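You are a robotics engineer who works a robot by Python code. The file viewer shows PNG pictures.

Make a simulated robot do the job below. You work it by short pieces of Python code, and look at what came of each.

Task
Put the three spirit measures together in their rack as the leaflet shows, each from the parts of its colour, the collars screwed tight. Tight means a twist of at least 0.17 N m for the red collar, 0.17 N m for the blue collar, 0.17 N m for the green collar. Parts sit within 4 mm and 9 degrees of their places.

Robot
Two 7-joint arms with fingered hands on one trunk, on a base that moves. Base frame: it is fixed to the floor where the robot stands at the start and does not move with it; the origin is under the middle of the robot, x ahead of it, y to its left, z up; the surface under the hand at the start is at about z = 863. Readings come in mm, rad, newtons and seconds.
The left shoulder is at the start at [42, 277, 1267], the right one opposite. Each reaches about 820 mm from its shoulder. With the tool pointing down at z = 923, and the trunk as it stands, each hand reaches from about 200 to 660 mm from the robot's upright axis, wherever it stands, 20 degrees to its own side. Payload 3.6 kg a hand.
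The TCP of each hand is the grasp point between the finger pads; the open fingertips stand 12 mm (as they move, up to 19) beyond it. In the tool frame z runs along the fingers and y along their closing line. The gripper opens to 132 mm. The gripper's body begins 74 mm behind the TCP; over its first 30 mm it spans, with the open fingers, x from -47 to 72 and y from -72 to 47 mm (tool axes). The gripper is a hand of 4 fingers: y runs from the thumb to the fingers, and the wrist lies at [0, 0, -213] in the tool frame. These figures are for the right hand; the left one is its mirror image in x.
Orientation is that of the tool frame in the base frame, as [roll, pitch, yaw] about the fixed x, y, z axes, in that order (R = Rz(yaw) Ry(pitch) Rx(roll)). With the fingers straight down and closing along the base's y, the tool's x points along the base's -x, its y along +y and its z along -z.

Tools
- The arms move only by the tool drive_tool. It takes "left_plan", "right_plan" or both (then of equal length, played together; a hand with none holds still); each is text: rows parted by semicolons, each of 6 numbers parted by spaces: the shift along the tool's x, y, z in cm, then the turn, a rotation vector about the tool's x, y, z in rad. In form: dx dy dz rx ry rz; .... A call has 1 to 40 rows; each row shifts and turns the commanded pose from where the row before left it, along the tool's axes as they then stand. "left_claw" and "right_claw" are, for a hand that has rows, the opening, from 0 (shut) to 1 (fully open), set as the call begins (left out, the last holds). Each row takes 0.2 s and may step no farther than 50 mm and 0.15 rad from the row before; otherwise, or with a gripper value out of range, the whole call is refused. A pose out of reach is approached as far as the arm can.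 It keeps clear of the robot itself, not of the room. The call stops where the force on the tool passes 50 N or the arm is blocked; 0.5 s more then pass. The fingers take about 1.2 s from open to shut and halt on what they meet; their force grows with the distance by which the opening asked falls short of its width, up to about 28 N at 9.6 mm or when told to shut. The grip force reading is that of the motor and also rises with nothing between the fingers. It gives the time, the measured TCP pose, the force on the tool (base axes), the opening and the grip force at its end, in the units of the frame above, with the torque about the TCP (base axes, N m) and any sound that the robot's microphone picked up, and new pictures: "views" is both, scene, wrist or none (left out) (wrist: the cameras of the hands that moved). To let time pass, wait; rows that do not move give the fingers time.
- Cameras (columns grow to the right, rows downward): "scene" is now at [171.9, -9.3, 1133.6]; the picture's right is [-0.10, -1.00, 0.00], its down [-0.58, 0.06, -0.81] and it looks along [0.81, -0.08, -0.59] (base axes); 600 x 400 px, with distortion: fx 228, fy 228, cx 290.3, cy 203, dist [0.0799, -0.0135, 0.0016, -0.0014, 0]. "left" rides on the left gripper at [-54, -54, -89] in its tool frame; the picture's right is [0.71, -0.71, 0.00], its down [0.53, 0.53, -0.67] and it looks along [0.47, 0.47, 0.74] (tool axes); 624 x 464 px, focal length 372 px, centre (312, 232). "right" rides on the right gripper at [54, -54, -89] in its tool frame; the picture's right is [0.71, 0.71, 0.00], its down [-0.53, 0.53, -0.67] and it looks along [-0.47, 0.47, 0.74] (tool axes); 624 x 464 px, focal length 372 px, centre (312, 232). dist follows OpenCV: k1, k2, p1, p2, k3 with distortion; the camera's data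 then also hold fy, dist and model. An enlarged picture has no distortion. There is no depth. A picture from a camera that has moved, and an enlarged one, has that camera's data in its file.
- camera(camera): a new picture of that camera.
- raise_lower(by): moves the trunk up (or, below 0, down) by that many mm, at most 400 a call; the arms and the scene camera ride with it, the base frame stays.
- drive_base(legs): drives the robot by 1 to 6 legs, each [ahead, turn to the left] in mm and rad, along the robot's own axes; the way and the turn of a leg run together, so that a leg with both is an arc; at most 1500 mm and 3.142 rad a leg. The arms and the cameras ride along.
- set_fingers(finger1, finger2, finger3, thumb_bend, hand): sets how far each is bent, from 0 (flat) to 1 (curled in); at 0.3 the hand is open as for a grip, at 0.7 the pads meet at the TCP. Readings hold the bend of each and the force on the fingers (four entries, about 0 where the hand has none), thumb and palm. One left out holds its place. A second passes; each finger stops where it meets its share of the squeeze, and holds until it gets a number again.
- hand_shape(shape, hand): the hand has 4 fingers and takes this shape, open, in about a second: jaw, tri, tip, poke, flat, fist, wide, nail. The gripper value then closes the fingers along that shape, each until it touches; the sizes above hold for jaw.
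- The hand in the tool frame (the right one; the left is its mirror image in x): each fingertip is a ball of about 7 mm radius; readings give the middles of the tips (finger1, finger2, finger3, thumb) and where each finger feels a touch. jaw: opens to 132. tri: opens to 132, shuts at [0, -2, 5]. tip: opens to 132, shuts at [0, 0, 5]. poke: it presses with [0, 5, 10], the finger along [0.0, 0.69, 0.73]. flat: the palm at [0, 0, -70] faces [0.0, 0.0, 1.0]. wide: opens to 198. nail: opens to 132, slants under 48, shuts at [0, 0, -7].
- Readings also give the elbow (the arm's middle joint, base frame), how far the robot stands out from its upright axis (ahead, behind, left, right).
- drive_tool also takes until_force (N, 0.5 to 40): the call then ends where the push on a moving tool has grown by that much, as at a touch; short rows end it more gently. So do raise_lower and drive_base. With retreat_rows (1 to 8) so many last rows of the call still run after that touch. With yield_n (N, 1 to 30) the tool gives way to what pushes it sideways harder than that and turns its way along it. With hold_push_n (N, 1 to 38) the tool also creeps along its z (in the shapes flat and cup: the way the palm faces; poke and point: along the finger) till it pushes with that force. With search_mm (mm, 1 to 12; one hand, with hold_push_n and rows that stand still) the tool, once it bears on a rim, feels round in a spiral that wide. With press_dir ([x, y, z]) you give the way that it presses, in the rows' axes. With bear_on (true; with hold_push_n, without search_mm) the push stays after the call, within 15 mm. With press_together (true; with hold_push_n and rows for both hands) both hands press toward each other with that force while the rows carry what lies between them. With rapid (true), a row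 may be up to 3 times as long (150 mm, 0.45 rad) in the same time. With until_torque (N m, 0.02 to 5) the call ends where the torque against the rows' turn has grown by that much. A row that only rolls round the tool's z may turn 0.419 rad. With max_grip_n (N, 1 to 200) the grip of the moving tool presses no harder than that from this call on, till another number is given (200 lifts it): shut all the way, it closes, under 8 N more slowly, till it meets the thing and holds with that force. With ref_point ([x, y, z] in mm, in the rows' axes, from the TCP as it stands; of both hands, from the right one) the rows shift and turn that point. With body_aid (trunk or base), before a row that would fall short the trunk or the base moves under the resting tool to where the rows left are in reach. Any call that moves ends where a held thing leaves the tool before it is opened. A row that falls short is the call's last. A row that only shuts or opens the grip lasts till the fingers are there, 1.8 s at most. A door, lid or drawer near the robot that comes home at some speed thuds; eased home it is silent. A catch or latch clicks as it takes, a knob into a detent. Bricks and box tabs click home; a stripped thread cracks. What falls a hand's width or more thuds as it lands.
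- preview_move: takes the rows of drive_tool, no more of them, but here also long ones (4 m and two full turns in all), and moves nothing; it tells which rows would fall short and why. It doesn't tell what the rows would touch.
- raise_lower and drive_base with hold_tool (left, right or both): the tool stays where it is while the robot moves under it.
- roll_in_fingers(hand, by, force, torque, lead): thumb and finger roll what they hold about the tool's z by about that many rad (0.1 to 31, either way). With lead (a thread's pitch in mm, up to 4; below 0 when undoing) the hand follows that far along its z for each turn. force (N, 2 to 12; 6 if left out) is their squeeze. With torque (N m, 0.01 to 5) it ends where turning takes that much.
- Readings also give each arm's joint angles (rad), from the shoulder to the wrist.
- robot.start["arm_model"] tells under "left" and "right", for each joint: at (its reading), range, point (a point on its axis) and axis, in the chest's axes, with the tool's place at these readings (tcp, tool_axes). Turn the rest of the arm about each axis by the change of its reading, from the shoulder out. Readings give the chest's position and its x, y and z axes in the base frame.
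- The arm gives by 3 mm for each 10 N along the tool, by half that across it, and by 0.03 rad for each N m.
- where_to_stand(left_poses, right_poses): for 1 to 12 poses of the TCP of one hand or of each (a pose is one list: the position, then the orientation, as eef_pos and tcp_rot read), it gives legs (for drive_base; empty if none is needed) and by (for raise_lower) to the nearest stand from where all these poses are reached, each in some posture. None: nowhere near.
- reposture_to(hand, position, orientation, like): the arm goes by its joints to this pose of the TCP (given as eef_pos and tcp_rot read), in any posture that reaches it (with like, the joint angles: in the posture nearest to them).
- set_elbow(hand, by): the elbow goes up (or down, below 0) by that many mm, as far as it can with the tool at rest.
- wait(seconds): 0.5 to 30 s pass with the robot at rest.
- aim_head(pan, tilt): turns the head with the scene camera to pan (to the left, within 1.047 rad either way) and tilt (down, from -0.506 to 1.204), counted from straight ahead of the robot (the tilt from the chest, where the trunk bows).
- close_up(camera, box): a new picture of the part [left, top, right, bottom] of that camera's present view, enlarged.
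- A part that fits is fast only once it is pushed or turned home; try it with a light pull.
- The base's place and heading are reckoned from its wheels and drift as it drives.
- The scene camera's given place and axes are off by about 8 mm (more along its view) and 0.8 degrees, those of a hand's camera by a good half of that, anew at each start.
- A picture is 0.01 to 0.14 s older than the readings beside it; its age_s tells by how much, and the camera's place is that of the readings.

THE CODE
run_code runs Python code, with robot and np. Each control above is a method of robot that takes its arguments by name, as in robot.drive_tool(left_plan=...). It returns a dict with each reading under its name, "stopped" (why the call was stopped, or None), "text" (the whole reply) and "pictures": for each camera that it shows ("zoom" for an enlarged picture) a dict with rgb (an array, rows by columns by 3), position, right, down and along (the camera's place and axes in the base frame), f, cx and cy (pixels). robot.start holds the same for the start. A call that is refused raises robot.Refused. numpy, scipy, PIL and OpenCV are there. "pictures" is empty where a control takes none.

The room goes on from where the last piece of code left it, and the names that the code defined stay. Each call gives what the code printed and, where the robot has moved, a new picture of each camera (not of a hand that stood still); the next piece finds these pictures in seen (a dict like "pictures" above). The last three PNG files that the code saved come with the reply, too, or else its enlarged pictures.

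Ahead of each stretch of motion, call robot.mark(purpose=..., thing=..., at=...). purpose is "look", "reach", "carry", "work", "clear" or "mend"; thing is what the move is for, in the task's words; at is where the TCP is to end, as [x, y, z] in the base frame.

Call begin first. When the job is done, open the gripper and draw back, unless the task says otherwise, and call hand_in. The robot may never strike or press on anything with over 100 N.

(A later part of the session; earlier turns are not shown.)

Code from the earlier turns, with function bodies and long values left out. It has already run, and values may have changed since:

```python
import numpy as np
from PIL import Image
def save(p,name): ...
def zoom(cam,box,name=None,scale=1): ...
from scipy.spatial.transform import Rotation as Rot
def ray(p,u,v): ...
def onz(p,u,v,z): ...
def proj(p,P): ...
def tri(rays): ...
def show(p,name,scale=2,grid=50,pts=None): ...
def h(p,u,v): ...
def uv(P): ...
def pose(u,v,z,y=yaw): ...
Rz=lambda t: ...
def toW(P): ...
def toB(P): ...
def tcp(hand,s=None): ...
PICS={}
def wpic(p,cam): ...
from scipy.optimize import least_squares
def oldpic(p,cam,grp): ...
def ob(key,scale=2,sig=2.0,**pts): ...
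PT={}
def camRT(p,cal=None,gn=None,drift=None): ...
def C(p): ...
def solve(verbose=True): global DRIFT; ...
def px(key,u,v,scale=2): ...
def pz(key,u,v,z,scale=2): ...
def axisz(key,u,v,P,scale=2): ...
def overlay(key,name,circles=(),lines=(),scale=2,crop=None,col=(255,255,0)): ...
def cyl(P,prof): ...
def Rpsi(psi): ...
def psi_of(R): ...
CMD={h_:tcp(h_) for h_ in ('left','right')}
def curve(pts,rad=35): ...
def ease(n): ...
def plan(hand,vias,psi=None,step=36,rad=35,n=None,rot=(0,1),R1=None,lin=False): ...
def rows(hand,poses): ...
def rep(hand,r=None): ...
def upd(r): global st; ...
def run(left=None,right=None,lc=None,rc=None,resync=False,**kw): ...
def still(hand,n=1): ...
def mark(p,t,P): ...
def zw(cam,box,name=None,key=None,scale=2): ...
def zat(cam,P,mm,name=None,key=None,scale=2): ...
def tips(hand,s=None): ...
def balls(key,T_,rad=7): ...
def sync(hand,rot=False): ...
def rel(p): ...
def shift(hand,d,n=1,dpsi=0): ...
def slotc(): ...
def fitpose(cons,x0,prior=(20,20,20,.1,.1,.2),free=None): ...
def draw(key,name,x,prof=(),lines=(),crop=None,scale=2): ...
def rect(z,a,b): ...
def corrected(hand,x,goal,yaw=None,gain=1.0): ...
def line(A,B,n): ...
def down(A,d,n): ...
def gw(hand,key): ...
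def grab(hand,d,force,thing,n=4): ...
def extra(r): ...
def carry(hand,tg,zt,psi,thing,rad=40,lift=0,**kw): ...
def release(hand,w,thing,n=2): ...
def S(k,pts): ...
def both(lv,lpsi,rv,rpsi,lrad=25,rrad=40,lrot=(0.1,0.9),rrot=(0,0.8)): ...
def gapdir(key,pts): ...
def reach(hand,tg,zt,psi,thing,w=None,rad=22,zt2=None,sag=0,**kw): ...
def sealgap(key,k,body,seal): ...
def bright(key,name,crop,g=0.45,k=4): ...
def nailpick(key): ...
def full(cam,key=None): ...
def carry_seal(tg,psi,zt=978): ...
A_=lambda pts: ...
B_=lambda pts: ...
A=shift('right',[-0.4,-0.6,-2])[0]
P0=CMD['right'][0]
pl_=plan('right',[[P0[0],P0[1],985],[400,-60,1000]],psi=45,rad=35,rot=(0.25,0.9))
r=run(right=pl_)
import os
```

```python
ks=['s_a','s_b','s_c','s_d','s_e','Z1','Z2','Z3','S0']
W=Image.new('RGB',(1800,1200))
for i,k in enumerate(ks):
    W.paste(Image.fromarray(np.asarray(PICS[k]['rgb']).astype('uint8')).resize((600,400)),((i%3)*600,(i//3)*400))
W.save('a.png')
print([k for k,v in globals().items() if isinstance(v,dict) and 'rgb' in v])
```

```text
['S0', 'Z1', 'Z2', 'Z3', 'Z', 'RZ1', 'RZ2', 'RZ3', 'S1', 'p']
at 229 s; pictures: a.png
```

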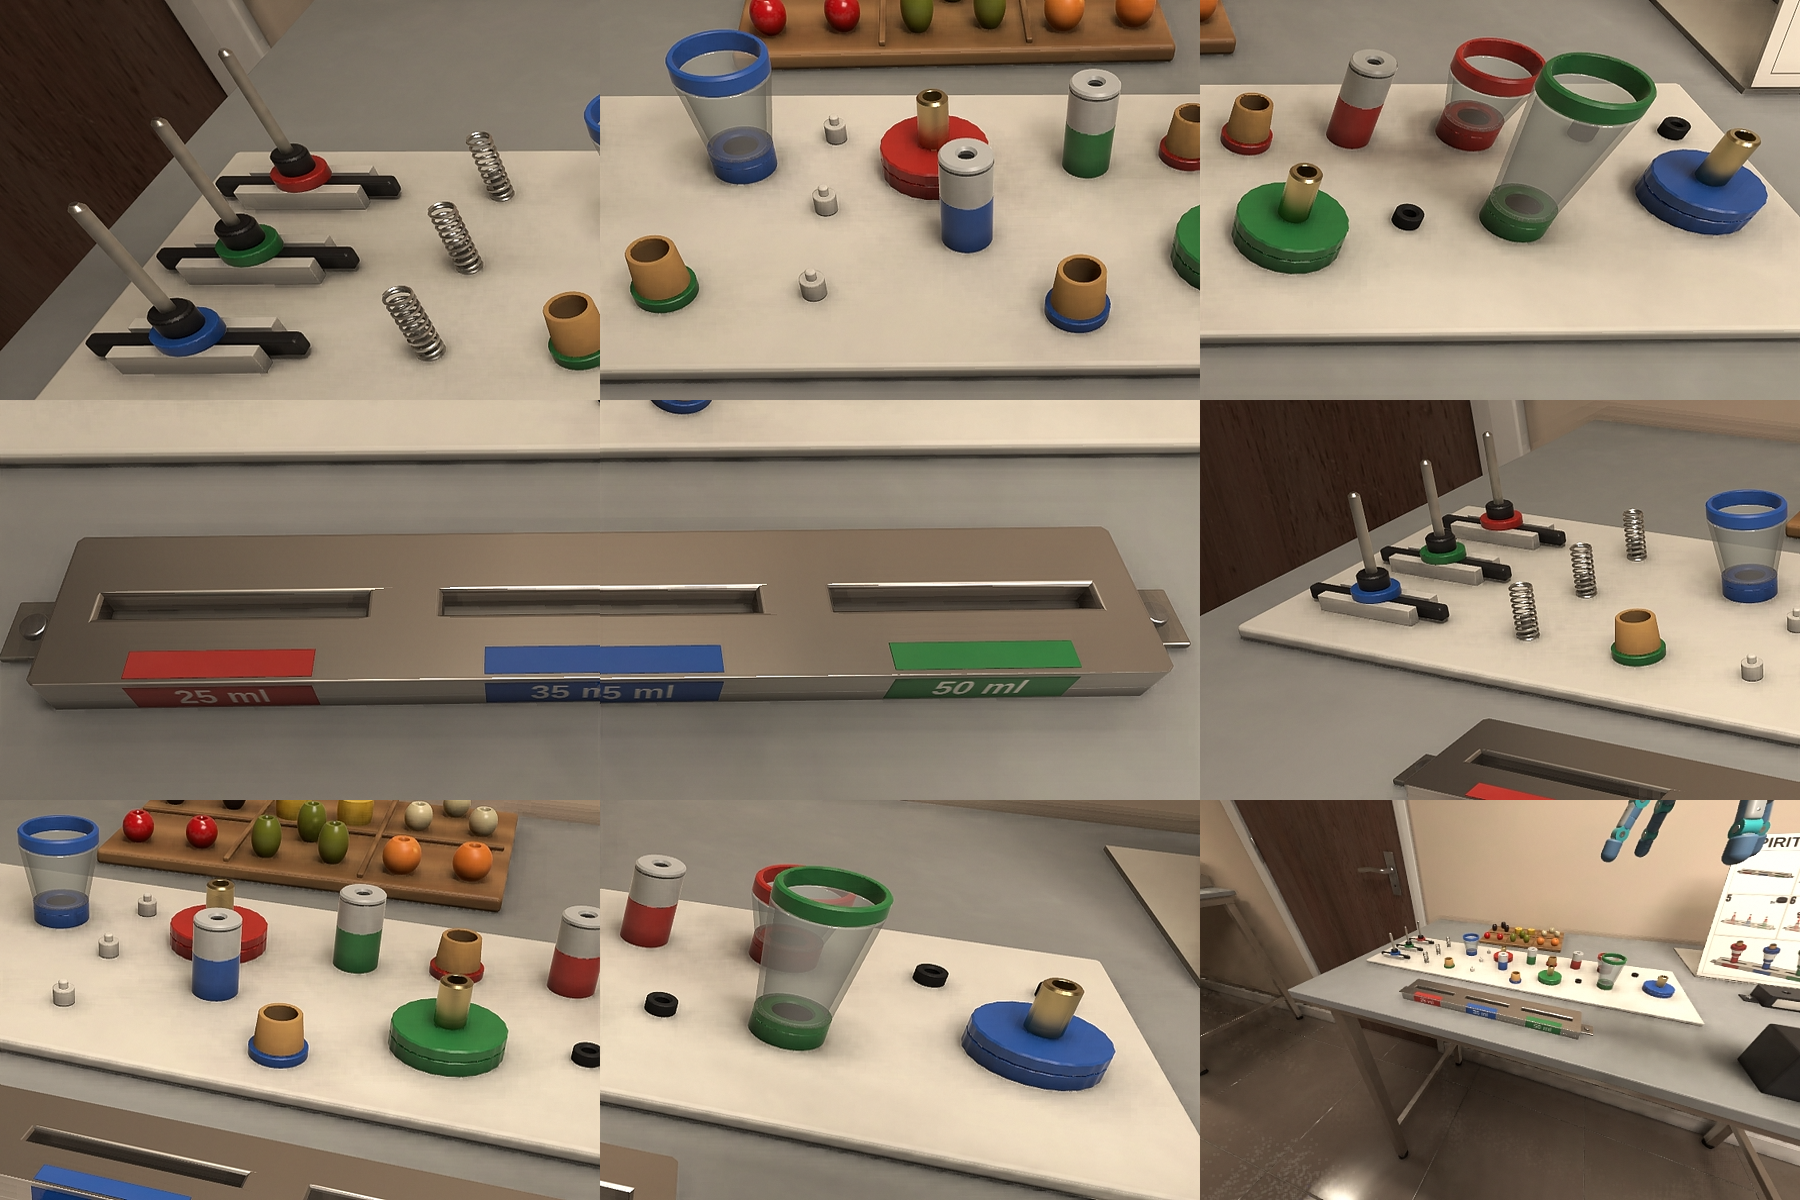

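```python
mark('reach','green chamber',[465.2,-224.4,958])
r=robot.hand_shape(shape='jaw',hand='right'); upd(r); rep('right')
sync('left',rot=True); sync('right')
print(CMD['left'][0],psi_of(CMD['left'][1]),PT['chB'],PT.get('chG'),PT['chRm'])
a,b=both([[521.6,123.3,985],[521.6,123.3,943]],-45,[[465.2,-224.4,1000],[465.2,-224.4,958]],45,lrad=30,rrad=30)
r=run(left=a,right=b,lc=64,rc=64)
zat('left',np.array([521.6,123.3,912]),42,'a.png','l58',1.5)
zat('right',np.array([465.2,-224.4,928]),42,'b.png','r58',1.5)
print(gw('left','l58'),gw('right','r58'))
```

```text
right t=229.6 tcp [ 399.43  -61.11 1001.6 ] psi 45.2 tilt [-0.39  0.06] err [-0.57 -1.11  1.6 ] F [ 0.71  0.38 -0.1 ] Tq [0.01, 0.01, -0.04] w 130.7 g 0.0 ff [0.0, 0.0, 0.0, 0.0, 0.0, 0.1] q7 2.267
[491.21 271.13 997.1 ] -44.95384768766497 [521.53 123.32 918.97] [ 465.13 -224.15  934.85] [ 541.54 -223.93  905.61]
8 every row is in reach min gap 345
left t=231.8 tcp [521.74 123.05 942.6 ] psi -45.0 tilt [-0.06  0.1 ] err [ 0.14 -0.25 -0.4 ] F [-0.9  -0.45 -0.4 ] Tq [0.02, -0.02, -0.01] w 63.1 g 0.1 ff [0.0, 0.1, 0.0, 0.1, 0.0, 0.1] q7 -1.349
right t=231.8 tcp [ 464.82 -221.65  958.7 ] psi 45.2 tilt [-0.39  0.06] err [-0.38  2.75  0.7 ] F [ 0.01 -0.32  0.  ] Tq [-0.01, 0.03, 0.03] w 63.2 g 0.1 ff [0.0, 0.0, 0.0, 0.1, 0.0, 0.1] q7 1.826
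[521.72 124.21 937.67] [ 465.76 -220.96  953.74]
at 232 s; pictures: scene, right, left, a.png, b.png
```

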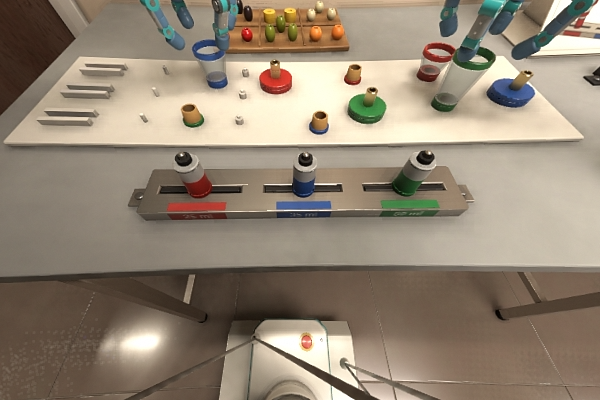

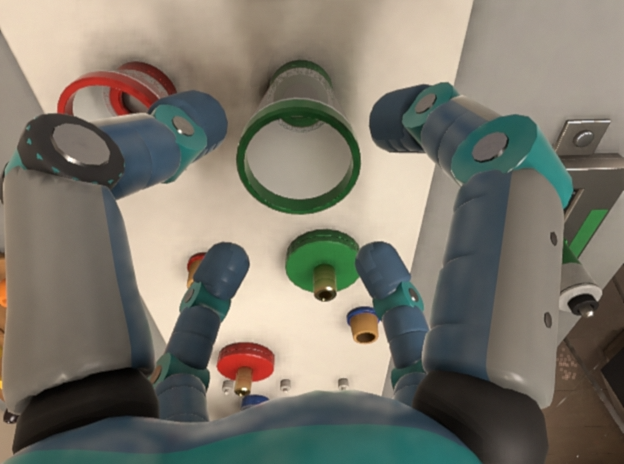

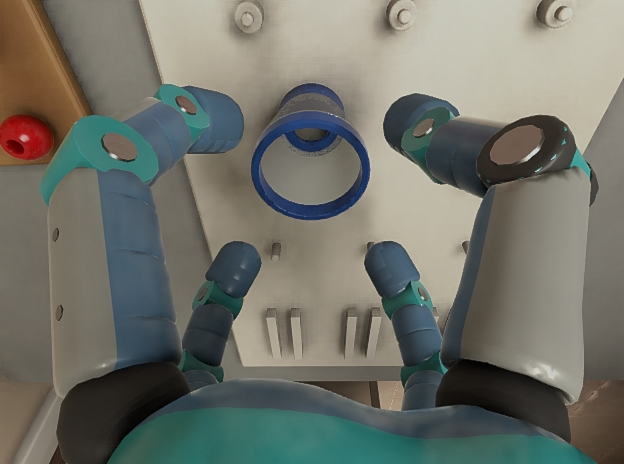

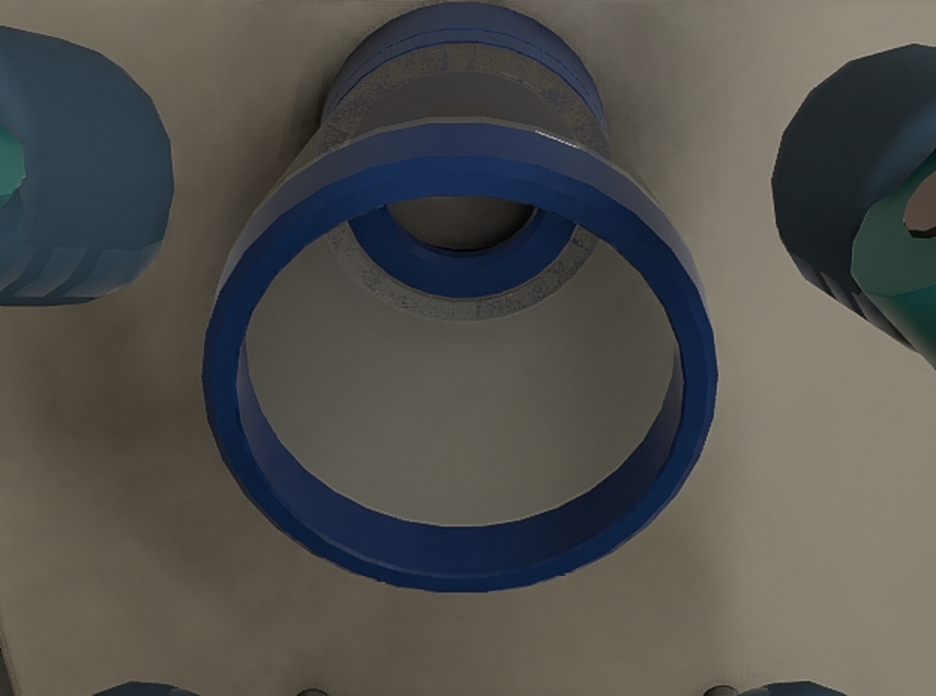

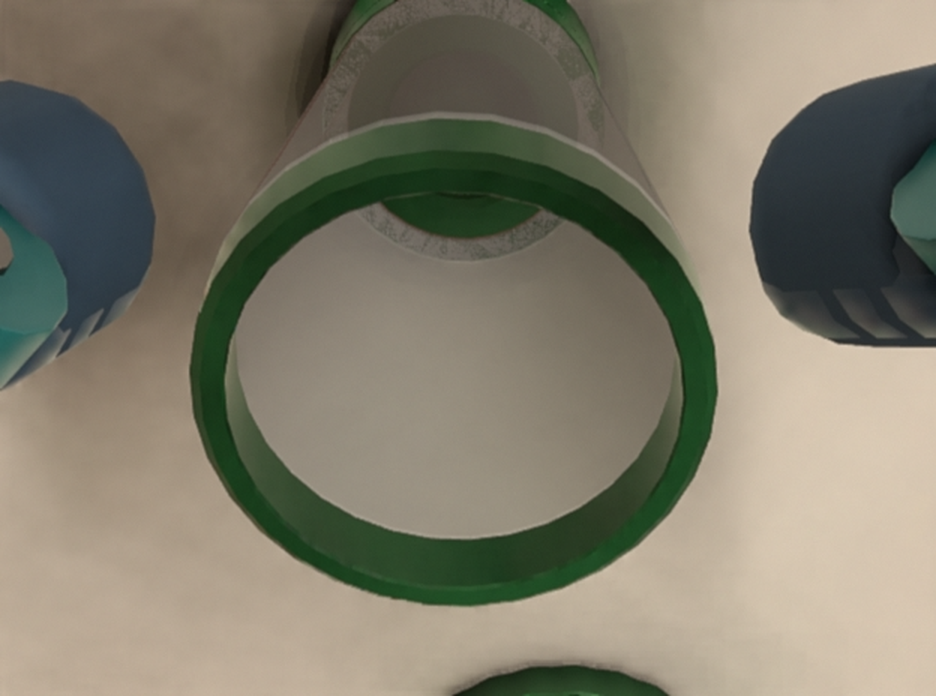

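```python
xb=fitpose([('l58','c',(-1,23),S(1.5,[(203,375),(717,375),(460,592),(460,155)])),('l58','c',(-8,23),S(1.5,[(460,122)]))],[521.6,123.3,919,0,0,0],prior=(20,20,20,.005,.005,.1))
xg=fitpose([('r58','c',(-1,23),S(1.5,[(191,375),(717,385),(455,605),(455,150)])),('r58','c',(-8,23),S(1.5,[(455,118)]))],[465.2,-224.2,934.9,0,0,0],prior=(20,20,20,.005,.005,.1))
print(xb[:3]-gw('left','l58'),xg[:3]-gw('right','r58'))
for k,uv,z,h_ in (('l58',[(203,375),(717,375),(460,592),(460,155)],918,'left'),('r58',[(191,375),(717,385),(455,605),(455,150)],933.9,'right')):
    Q=np.array([pz(k,u,v,z,1.5) for u,v in uv]); print(Q, (Q[0,0]+Q[1,0])/2,(Q[2,1]+Q[3,1])/2)
print(tips('left'),tips('right'))
```

```text
pose [522.39 127.27 915.02] deg [-0.02 -0.   -0.06] res mm [ 0.09  0.09 -0.1   0.12 -0.2 ]
pose [ 466.4  -222.2   934.54] deg [ 0.01 -0.    0.3 ] res mm [ 0.06  0.06 -0.06  0.14 -0.2 ]
[  0.67   3.06 -22.65] [  0.64  -1.24 -19.2 ]
[[544.59 122.57 918.  ]
 [500.16 122.19 918.  ]
 [522.28 146.81 918.  ]
 [522.41 102.34 918.  ]] 522.3703574733923 124.57600127192474
[[ 489.16 -225.49  933.9 ]
 [ 443.46 -224.17  933.9 ]
 [ 466.92 -199.57  933.9 ]
 [ 465.85 -245.47  933.9 ]] 466.3081227769266 -222.52334289265065
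[[548.06  96.06 937.62]
 [549.08 150.16 937.22]
 [495.34 149.55 937.27]
 [495.24  95.67 937.28]] [[ 438.85 -248.46  953.95]
 [ 437.05 -194.09  953.62]
 [ 492.42 -193.84  953.44]
 [ 491.11 -248.5   953.59]]
at 232 s; pictures: none, as the robot has not moved
```

```python
zat('scene',np.array([521.6,123.3,900]),70,'a.png','s58',2)
zat('scene',np.array([465.6,-223.3,905]),80,'b.png','s58g',2)
draw('s58','a.png',np.array([521.6,123.6,919,0,0,0]),prof=[(-1,23),(-8,23),(-52.6,16)])
draw('s58g','b.png',np.array([465.2,-224.2,934.9,0,0,0]),prof=[(-1,23),(-8,23),(-68.5,16)])
```

```text
at 232 s; pictures: a.png, b.png
```

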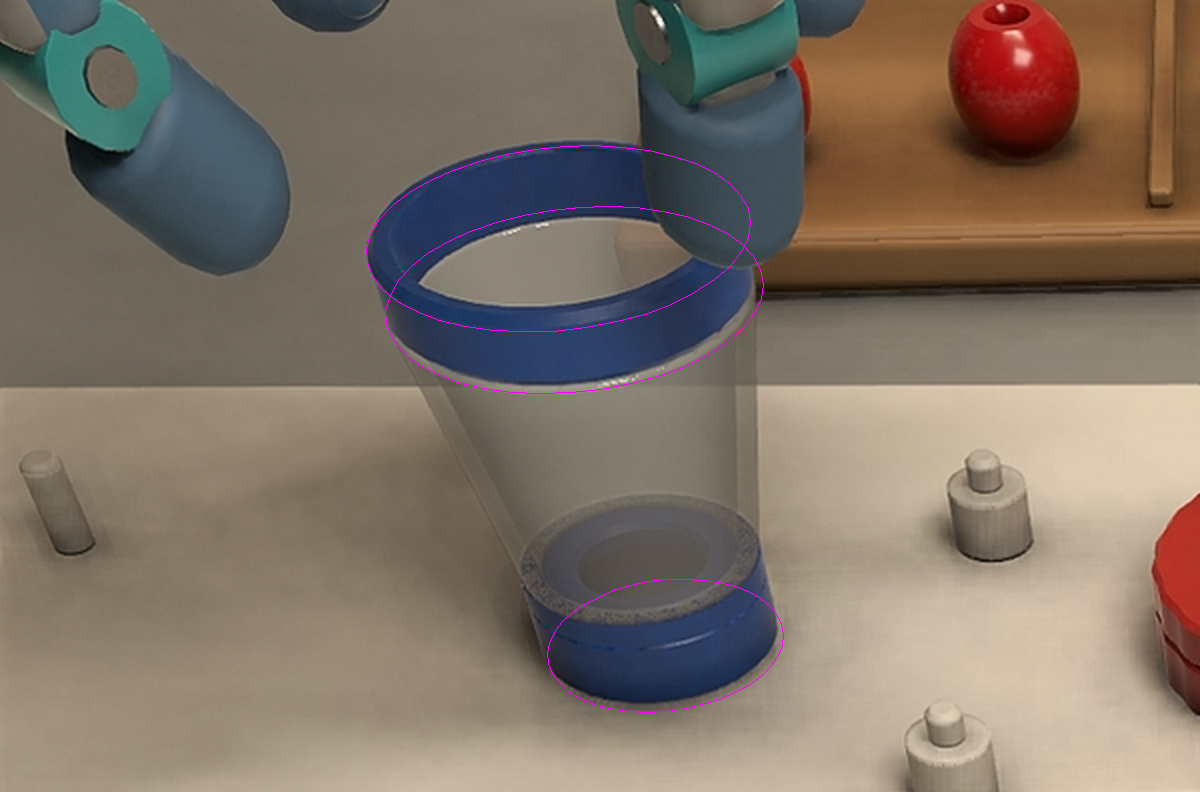

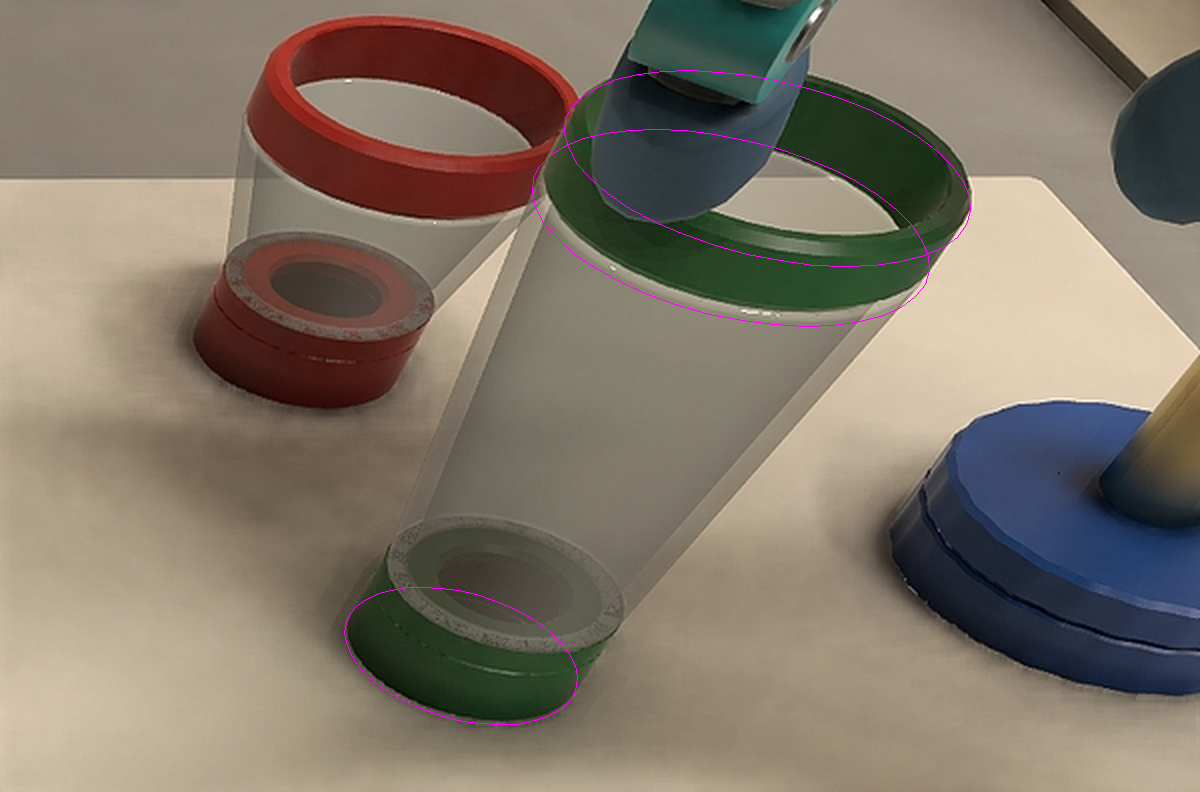

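```python
a=shift('left',[0.65,0.4,-22.5],2); b=shift('right',[0.55,-2.3,-22],2)
mark('reach','green and blue chambers',b[-1][0])
r=run(left=a,right=b)
r=run(left=still('left',4),right=still('right',4),lc=0,rc=0,max_grip_n=14)
zat('left',np.array([521.6,123.3,905]),46,'a.png','l59',1.5)
zat('right',np.array([465.2,-224.4,920]),46,'b.png','r59',1.5)
print(gw('left','l59'),gw('right','r59'))
```

```text
left t=232.7 tcp [524.17 123.11 921.3 ] psi -45.0 tilt [-0.06  0.1 ] err [ 1.92 -0.59  0.8 ] F [ 0.13 -0.06  0.6 ] Tq [0.0, 0.02, -0.01] w 63.1 g 0.1 ff [0.1, 0.1, 0.0, 0.0, 0.1, 0.0] q7 -1.367
right t=232.7 tcp [ 466.54 -224.21  934.2 ] psi 45.2 tilt [-0.39  0.06] err [ 0.79  2.49 -1.8 ] F [0.03 0.76 1.1 ] Tq [-0.01, 0.02, 0.02] w 63.4 g 0.1 ff [0.0, 0.0, 0.0, 0.0, 0.0, 0.1] q7 1.81
left t=234.8 tcp [523.61 122.9  919.5 ] psi -45.0 tilt [-0.06  0.1 ] err [ 1.36 -0.8  -1.  ] F [ 0.2   0.61 -0.4 ] Tq [-0.01, 0.0, -0.01] w 40.4 g 14.2 ff [12.9, 11.8, 11.6, 0.0, 11.8, 0.0] q7 -1.367
right t=234.8 tcp [ 466.56 -223.99  934.3 ] psi 45.2 tilt [-0.39  0.06] err [ 0.81  2.71 -1.7 ] F [-0.07  0.19  0.6 ] Tq [0.02, -0.01, -0.02] w 39.7 g 14.2 ff [12.2, 12.0, 11.0, 0.1, 14.0, 0.1] q7 1.812
[522.7  124.28 914.62] [ 466.16 -223.48  928.54]
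at 235 s; pictures: scene, right, left, a.png, b.png
```

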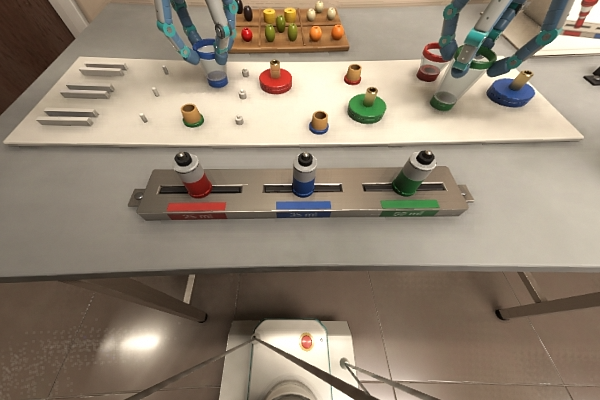

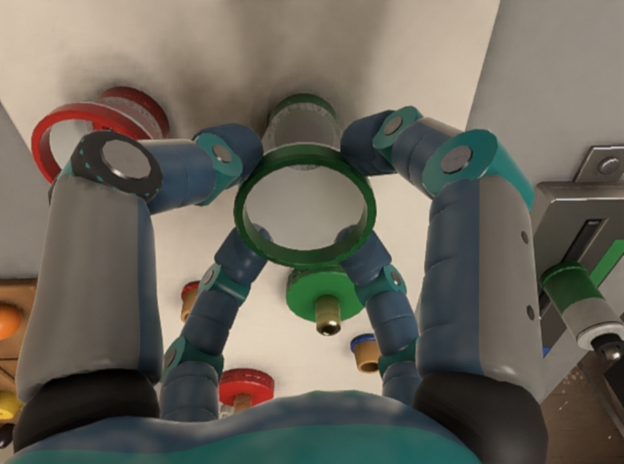

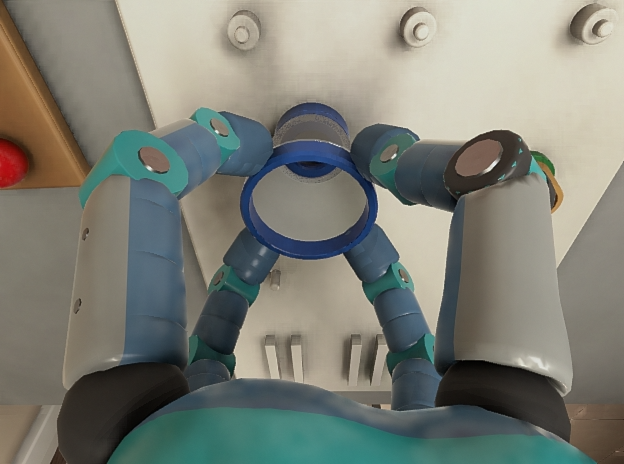

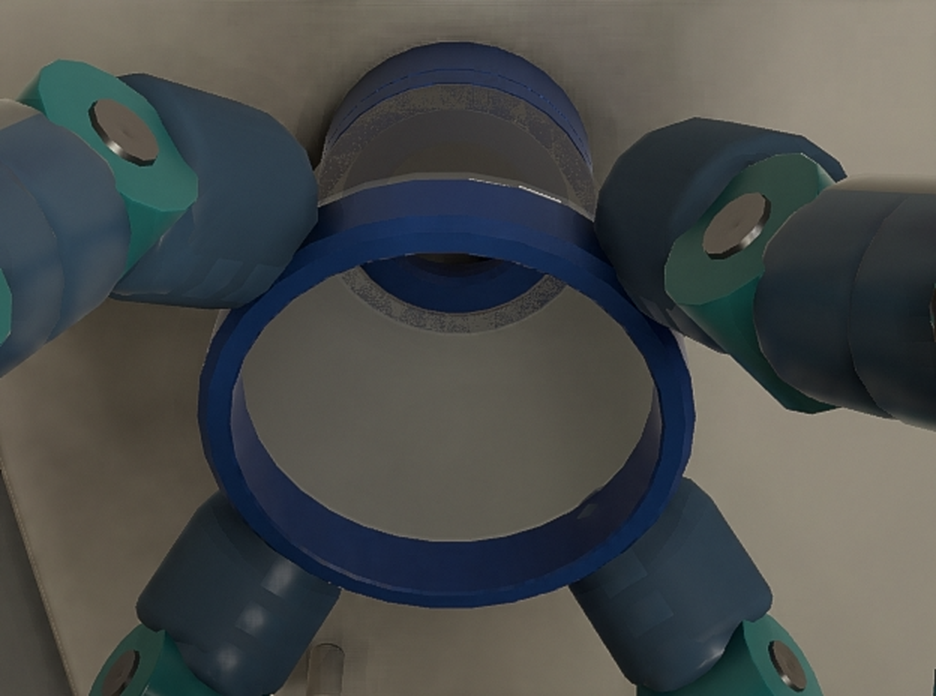

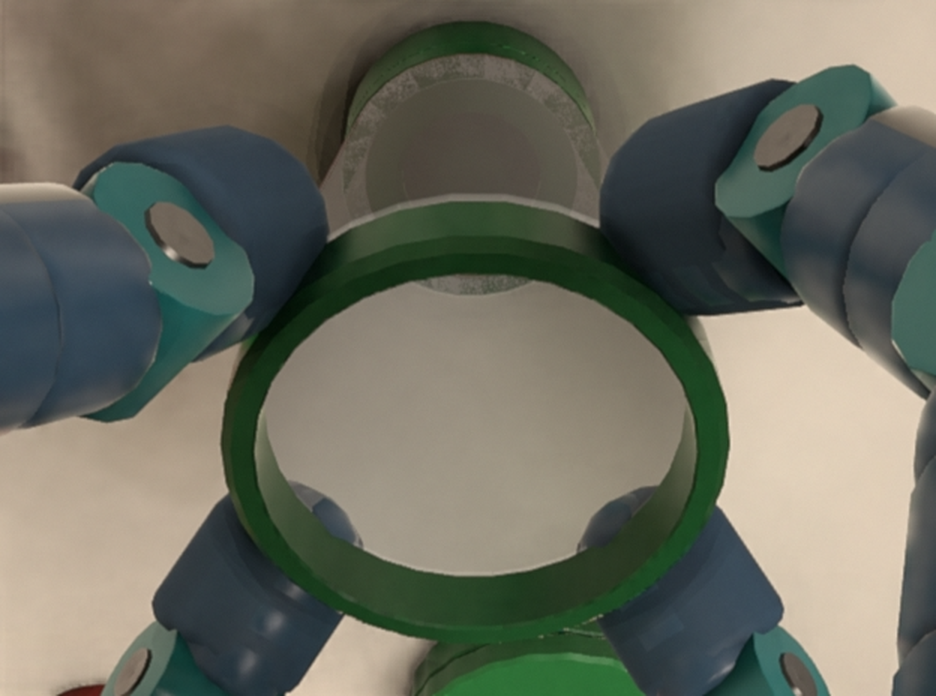

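```python
sync('right')
r=carry('right',[305.8,-124.3,996],1016,45,'green chamber',rad=45)
zat('right',np.array([305.8,-124.3,935]),40,'a.png','r60',2)
zat('scene',np.array([305.8,-124.3,930]),34,'b.png','s60',2)
print(gw('right','r60'))
```

```text
right t=237.3 tcp [ 305.81 -127.03  996.9 ] psi 45.2 tilt [-0.39  0.06] err [ 0.01 -2.73  0.9 ] F [-0.08 -0.35  0.3 ] Tq [0.02, 0.01, 0.04] w 39.5 g 14.4 ff [12.0, 12.4, 10.4, 0.0, 13.5, 0.0] q7 2.505
[ 303.36 -126.35  990.89]
at 237 s; pictures: scene, right, a.png, b.png
```

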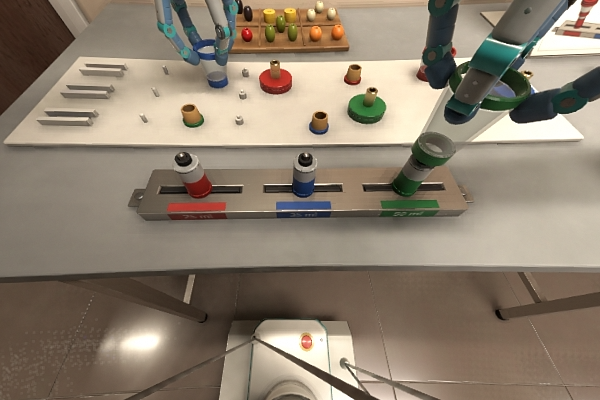

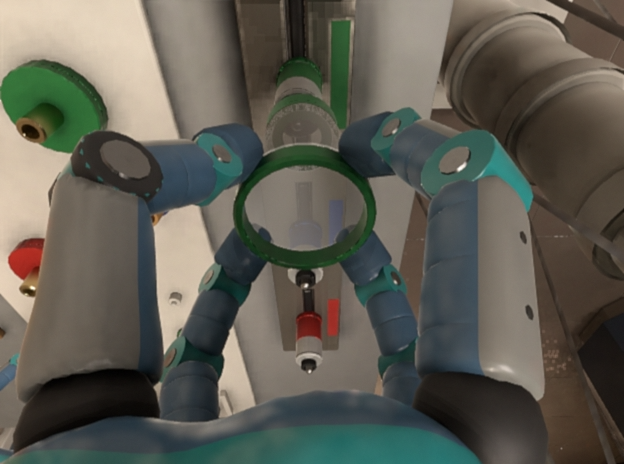

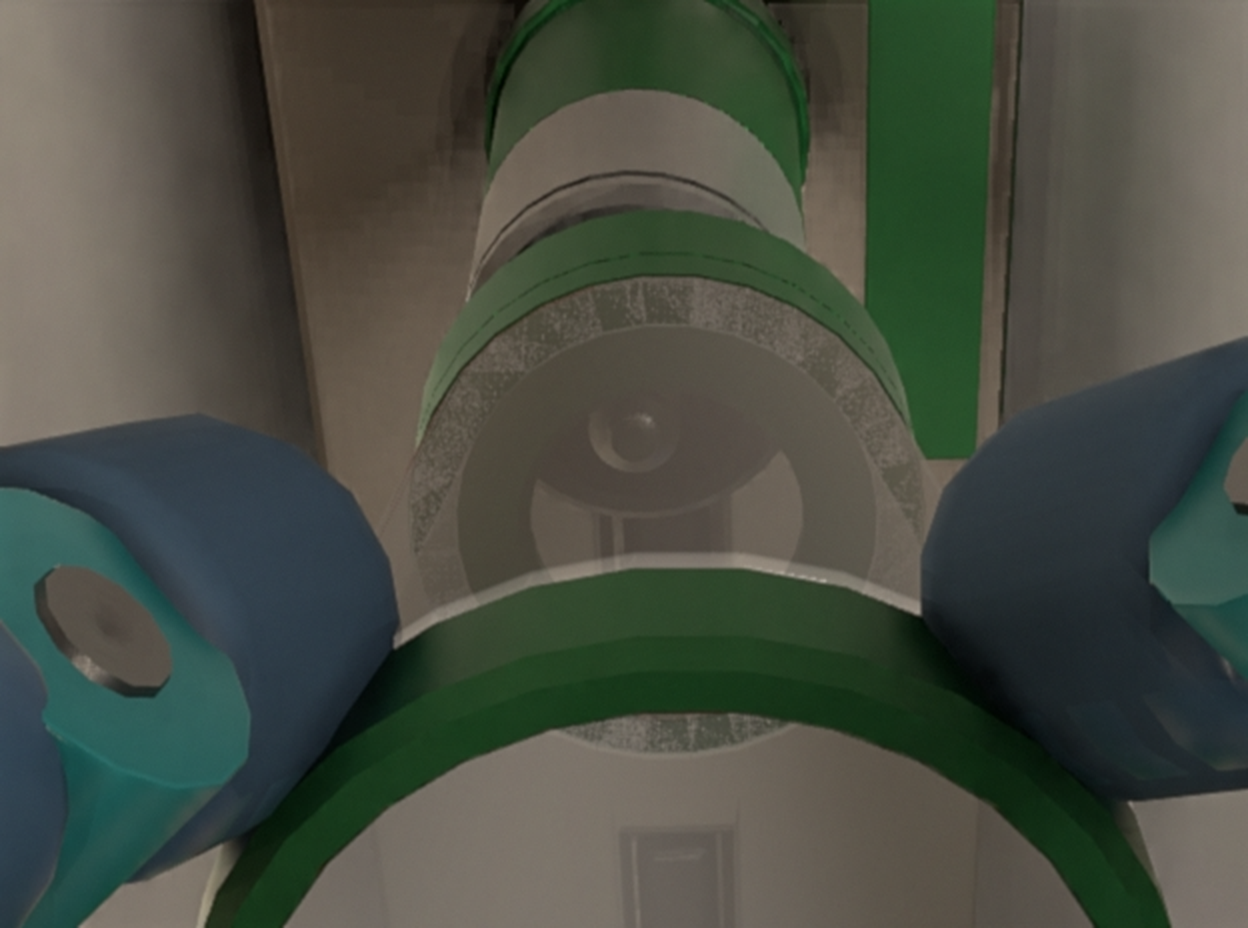

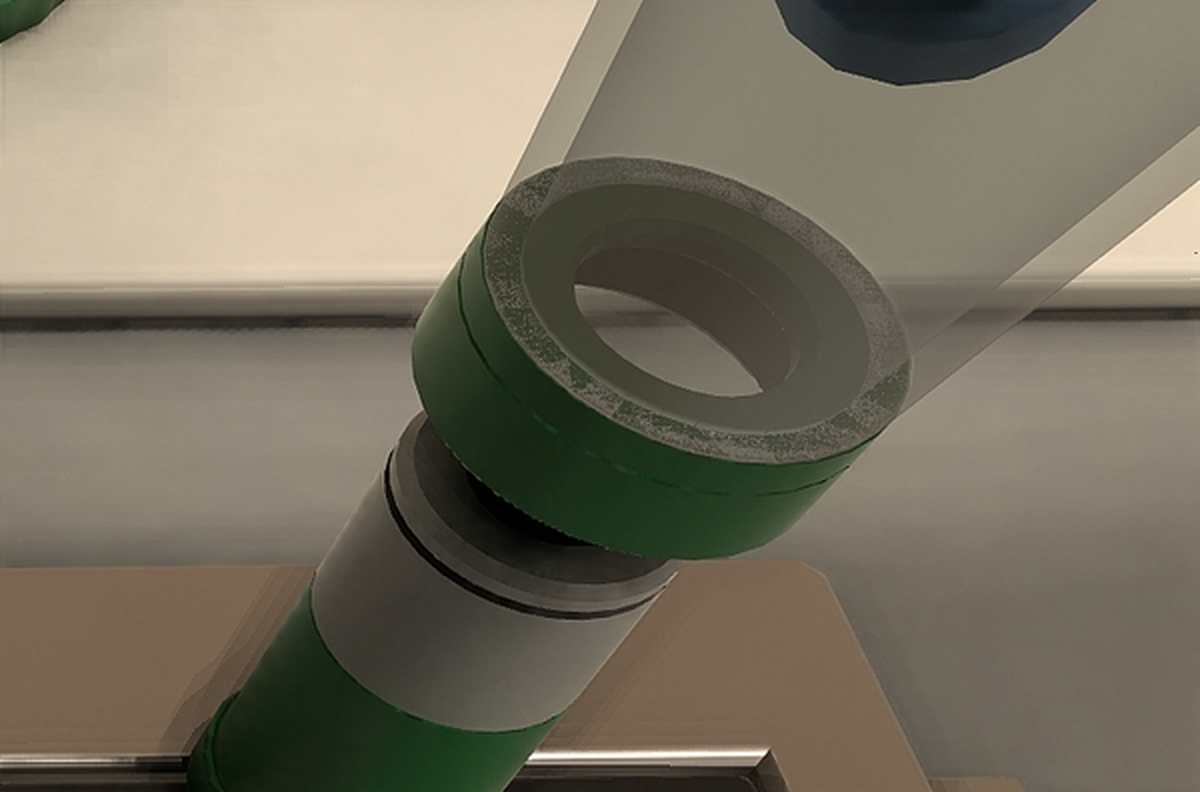

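```python
import io,contextlib
def fitgeo(mk,x0,g0,prior=(20,20,20,.1,.1,.2)):
    a=np.linspace(0,2*np.pi,361); x0=np.array(x0,float)
    def res(v):
        x=np.r_[v[:5],0]; R=Rot.from_rotvec([x[3],x[4],0]).as_matrix(); out=[]
        for key,kind,g,pts in mk(v[5:]):
            p=C(key); s=((x[:3]-p['position'])@p['along'])/p['f']/2
            Q=np.stack([g[1]*np.cos(a),g[1]*np.sin(a),g[0]+0*a],1) if kind=='c' else np.array(g,float).reshape(-1,3)
            q=(proj(p,Q@R.T+x[:3])+0.5)*2-0.5
            for w in pts:
                w=np.array(w,float)
                if kind=='p': out+=list((q[0]-w)*s)
                else:
                    i=np.argmin(np.linalg.norm((q[:-1]+q[1:])/2-w,axis=1)); t=q[i+1]-q[i]; t/=np.linalg.norm(t); out.append((t[0]*(w-q[i])[1]-t[1]*(w-q[i])[0])*s)
        return np.r_[np.array(out)/0.2,(v[:5]-x0[:5])/np.array(prior[:5]),(v[5:]-g0)/2]
    s=least_squares(res,np.r_[x0[:5],g0],x_scale=[1,1,1,.02,.02]+[1]*len(g0)); v=s.x
    print('pose',v[:3],'deg',np.degrees(v[3:5]),'geo',v[5:],'res',s.fun[:-5-len(g0)]*0.2)
    return np.r_[v[:5],0],v[5:]
xc,g=fitgeo(lambda g:[('r60','c',(0,g[0]),[(660,209),(540,238),(780,238)]),('r60','c',(g[1],g[0]),[(665,276),(520,318),(810,322),(412,500),(660,757)]),
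  ('s60','c',(g[1],g[0]),[(620,157),(483,240),(912,375),(780,464),(600,412),(780,205)]),('s60','c',(0,g[0]),[(413,355),(480,480),(600,548),(690,560),(780,535)]),
  ('r60','c',(67.5,22.4),[(680,636),(205,915),(1168,915)])],[304,-126,929,0,0,0],np.array([15.5,11]))
xt,g2=fitgeo(lambda g:[('r60','c',(g[0],12),[(635,173),(520,215),(750,215)]),('r60','c',(g[1],12),[(645,90),(540,130),(750,130)]),('r60','p',(0,0,11.6),[(632,432)]),
  ('s60','c',(g[0],12),[(388,480),(480,585),(590,617)]),('s60','c',(g[1],12),[(312,600),(400,705),(500,732)])],[305.8,-124.3,919,0,0,0],np.array([-3,-19]),prior=(20,20,20,.02,.02,.1))
```

```text
pose [ 303.84 -123.01  931.21] deg [ 2.72 -1.82] geo [15.89 10.78] res [ 0.27  0.23  0.38  0.05 -0.08 -0.03 -0.39  0.2   0.06  0.26 -0.08 -0.24 -0.15 -0.33  0.06 -0.    0.03 -0.17 -0.25 -0.3   0.37  0.47]
pose [ 305.58 -124.3   918.89] deg [0.52 0.84] geo [ -1.48 -16.67] res [ 0.07 -0.08  0.17  0.25 -0.18  0.3  -0.19  0.07  0.42 -0.29 -0.04  0.4  -0.25 -0.2 ]
at 237 s; pictures: none, as the robot has not moved
```

```python
mk=lambda g:[('r60','c',(0,g[0]),[(660,209),(540,238),(780,238)]),('r60','c',(g[1],g[0]),[(665,276),(520,318),(810,322),(412,500),(660,757)]),
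  ('s60','c',(g[1],g[0]),[(620,157),(483,240),(912,375),(780,464),(600,412),(780,205)]),('s60','c',(0,g[0]),[(413,355),(480,480),(600,548),(690,560),(780,535)])]
xc,g=fitgeo(mk,[304,-126,929,0,0,0],np.array([15.5,11]))
xc0,g=fitgeo(mk,[304,-126,929,0,0,0],np.array([15.5,11]),prior=(20,20,20,.002,.002,.1))
zat('scene',np.array([305.8,-124.3,960]),75,'a.png','s60b',2)
draw('s60b','a.png',xc0,prof=[(0,15.9),(10.8,15.9),(67.5,22.4),(60.5,22.4)])
draw('s60b','b.png',np.array([303.84,-123.01,931.21,np.radians(2.72),np.radians(-1.82),0]),prof=[(0,15.9),(10.8,15.9),(67.5,22.4),(60.5,22.4)])
```

```text
pose [ 303.77 -122.99  931.08] deg [ 2.75 -1.14] geo [15.89 10.89] res [ 0.23  0.21  0.34  0.06 -0.14  0.03 -0.44  0.2   0.19  0.19 -0.07 -0.07 -0.02 -0.19 -0.02 -0.06  0.01 -0.2  -0.3 ]
pose [ 303.61 -123.42  931.22] deg [ 0.13 -0.02] geo [15.91 10.67] res [ 0.1   0.08  0.15  0.4   0.01  0.34 -0.49  0.53  0.46 -0.2  -0.42  0.16 -0.38 -0.39  0.17 -0.14  0.14 -0.02 -0.47]
at 237 s; pictures: a.png, b.png
```

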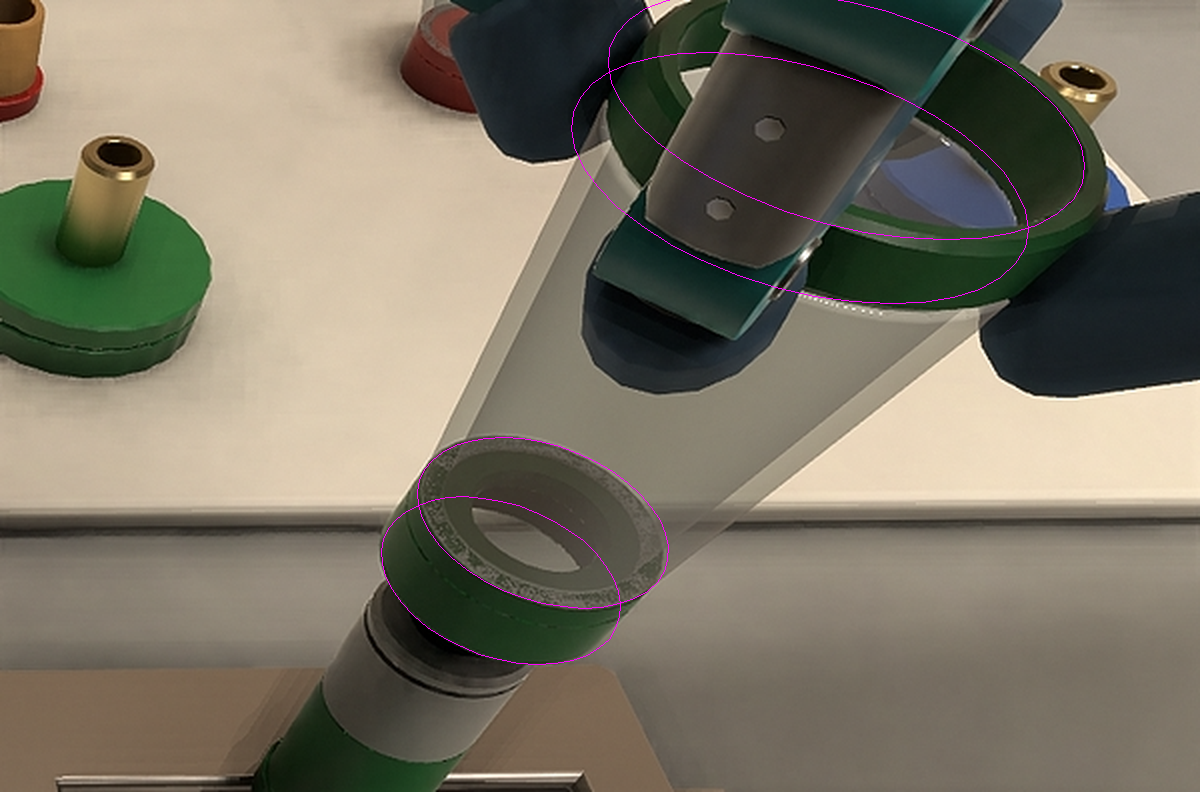

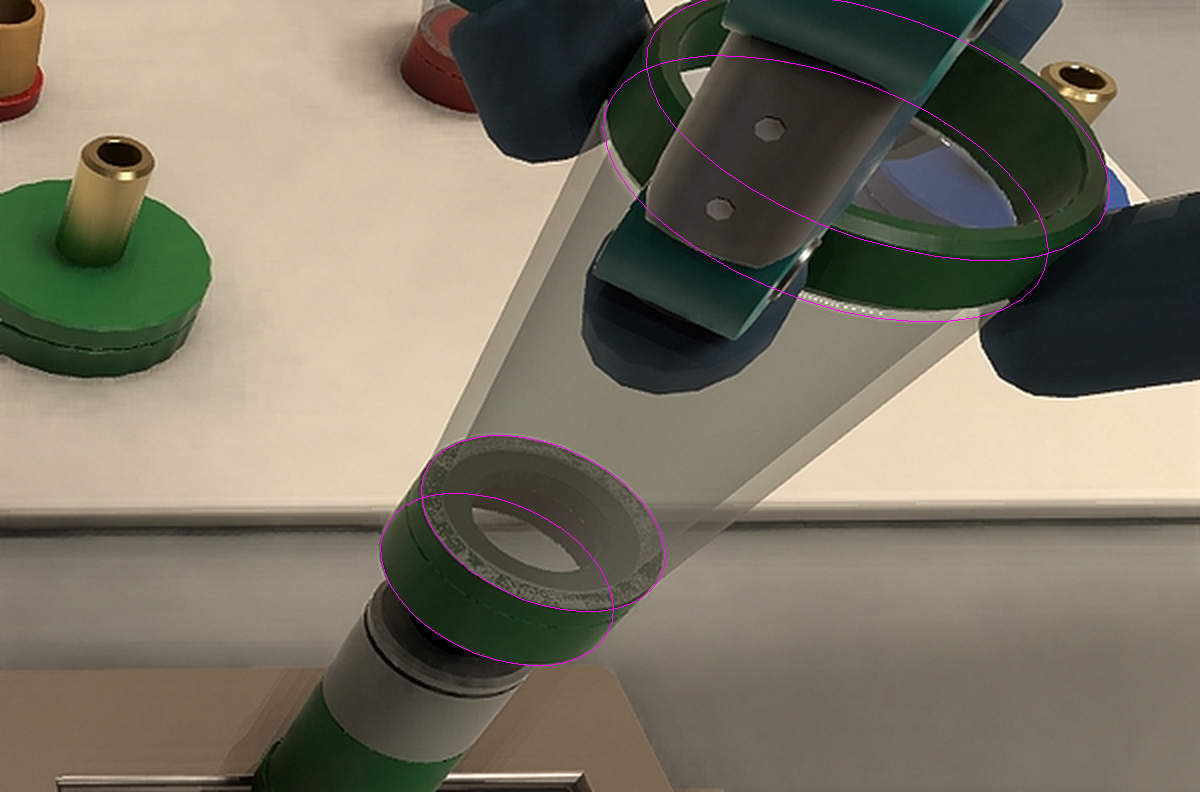

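```python
xc=np.array([303.8,-123.0,931.1,np.radians(2.6),np.radians(-0.8),0])
A=corrected('right',xc,[305.6,-124.3,924])
pl_=line(CMD['right'],A,2)+down(A,16,5)
mark('carry','green chamber',pl_[-1][0])
r=run(right=pl_,until_force=4)
zat('right',np.array([305.8,-124.3,925]),40,'a.png','r61',1.5)
zat('scene',np.array([305.8,-124.3,920]),34,'b.png','s61',1.5)
print(gw('right','r61'))
```

```text
> heard: snap
right t=239.3 tcp [ 307.44 -124.28  976.9 ] psi 45.2 tilt [-0.94 -2.54] err [-1.08 -1.67  3.92] F [ 1.63 -0.35  0.5 ] Tq [0.01, -0.03, 0.01] w 39.3 g 14.1 ff [12.1, 12.6, 10.6, 0.0, 13.4, 0.0] q7 2.498
STOPPED: stopped in row 7 (right hand): the force on the tool changed by as much as was asked; the commanded pose now lies on the row's line, as far along as the tool got
[ 306.84 -125.    970.87]
at 239 s; pictures: scene, right, a.png, b.png
```

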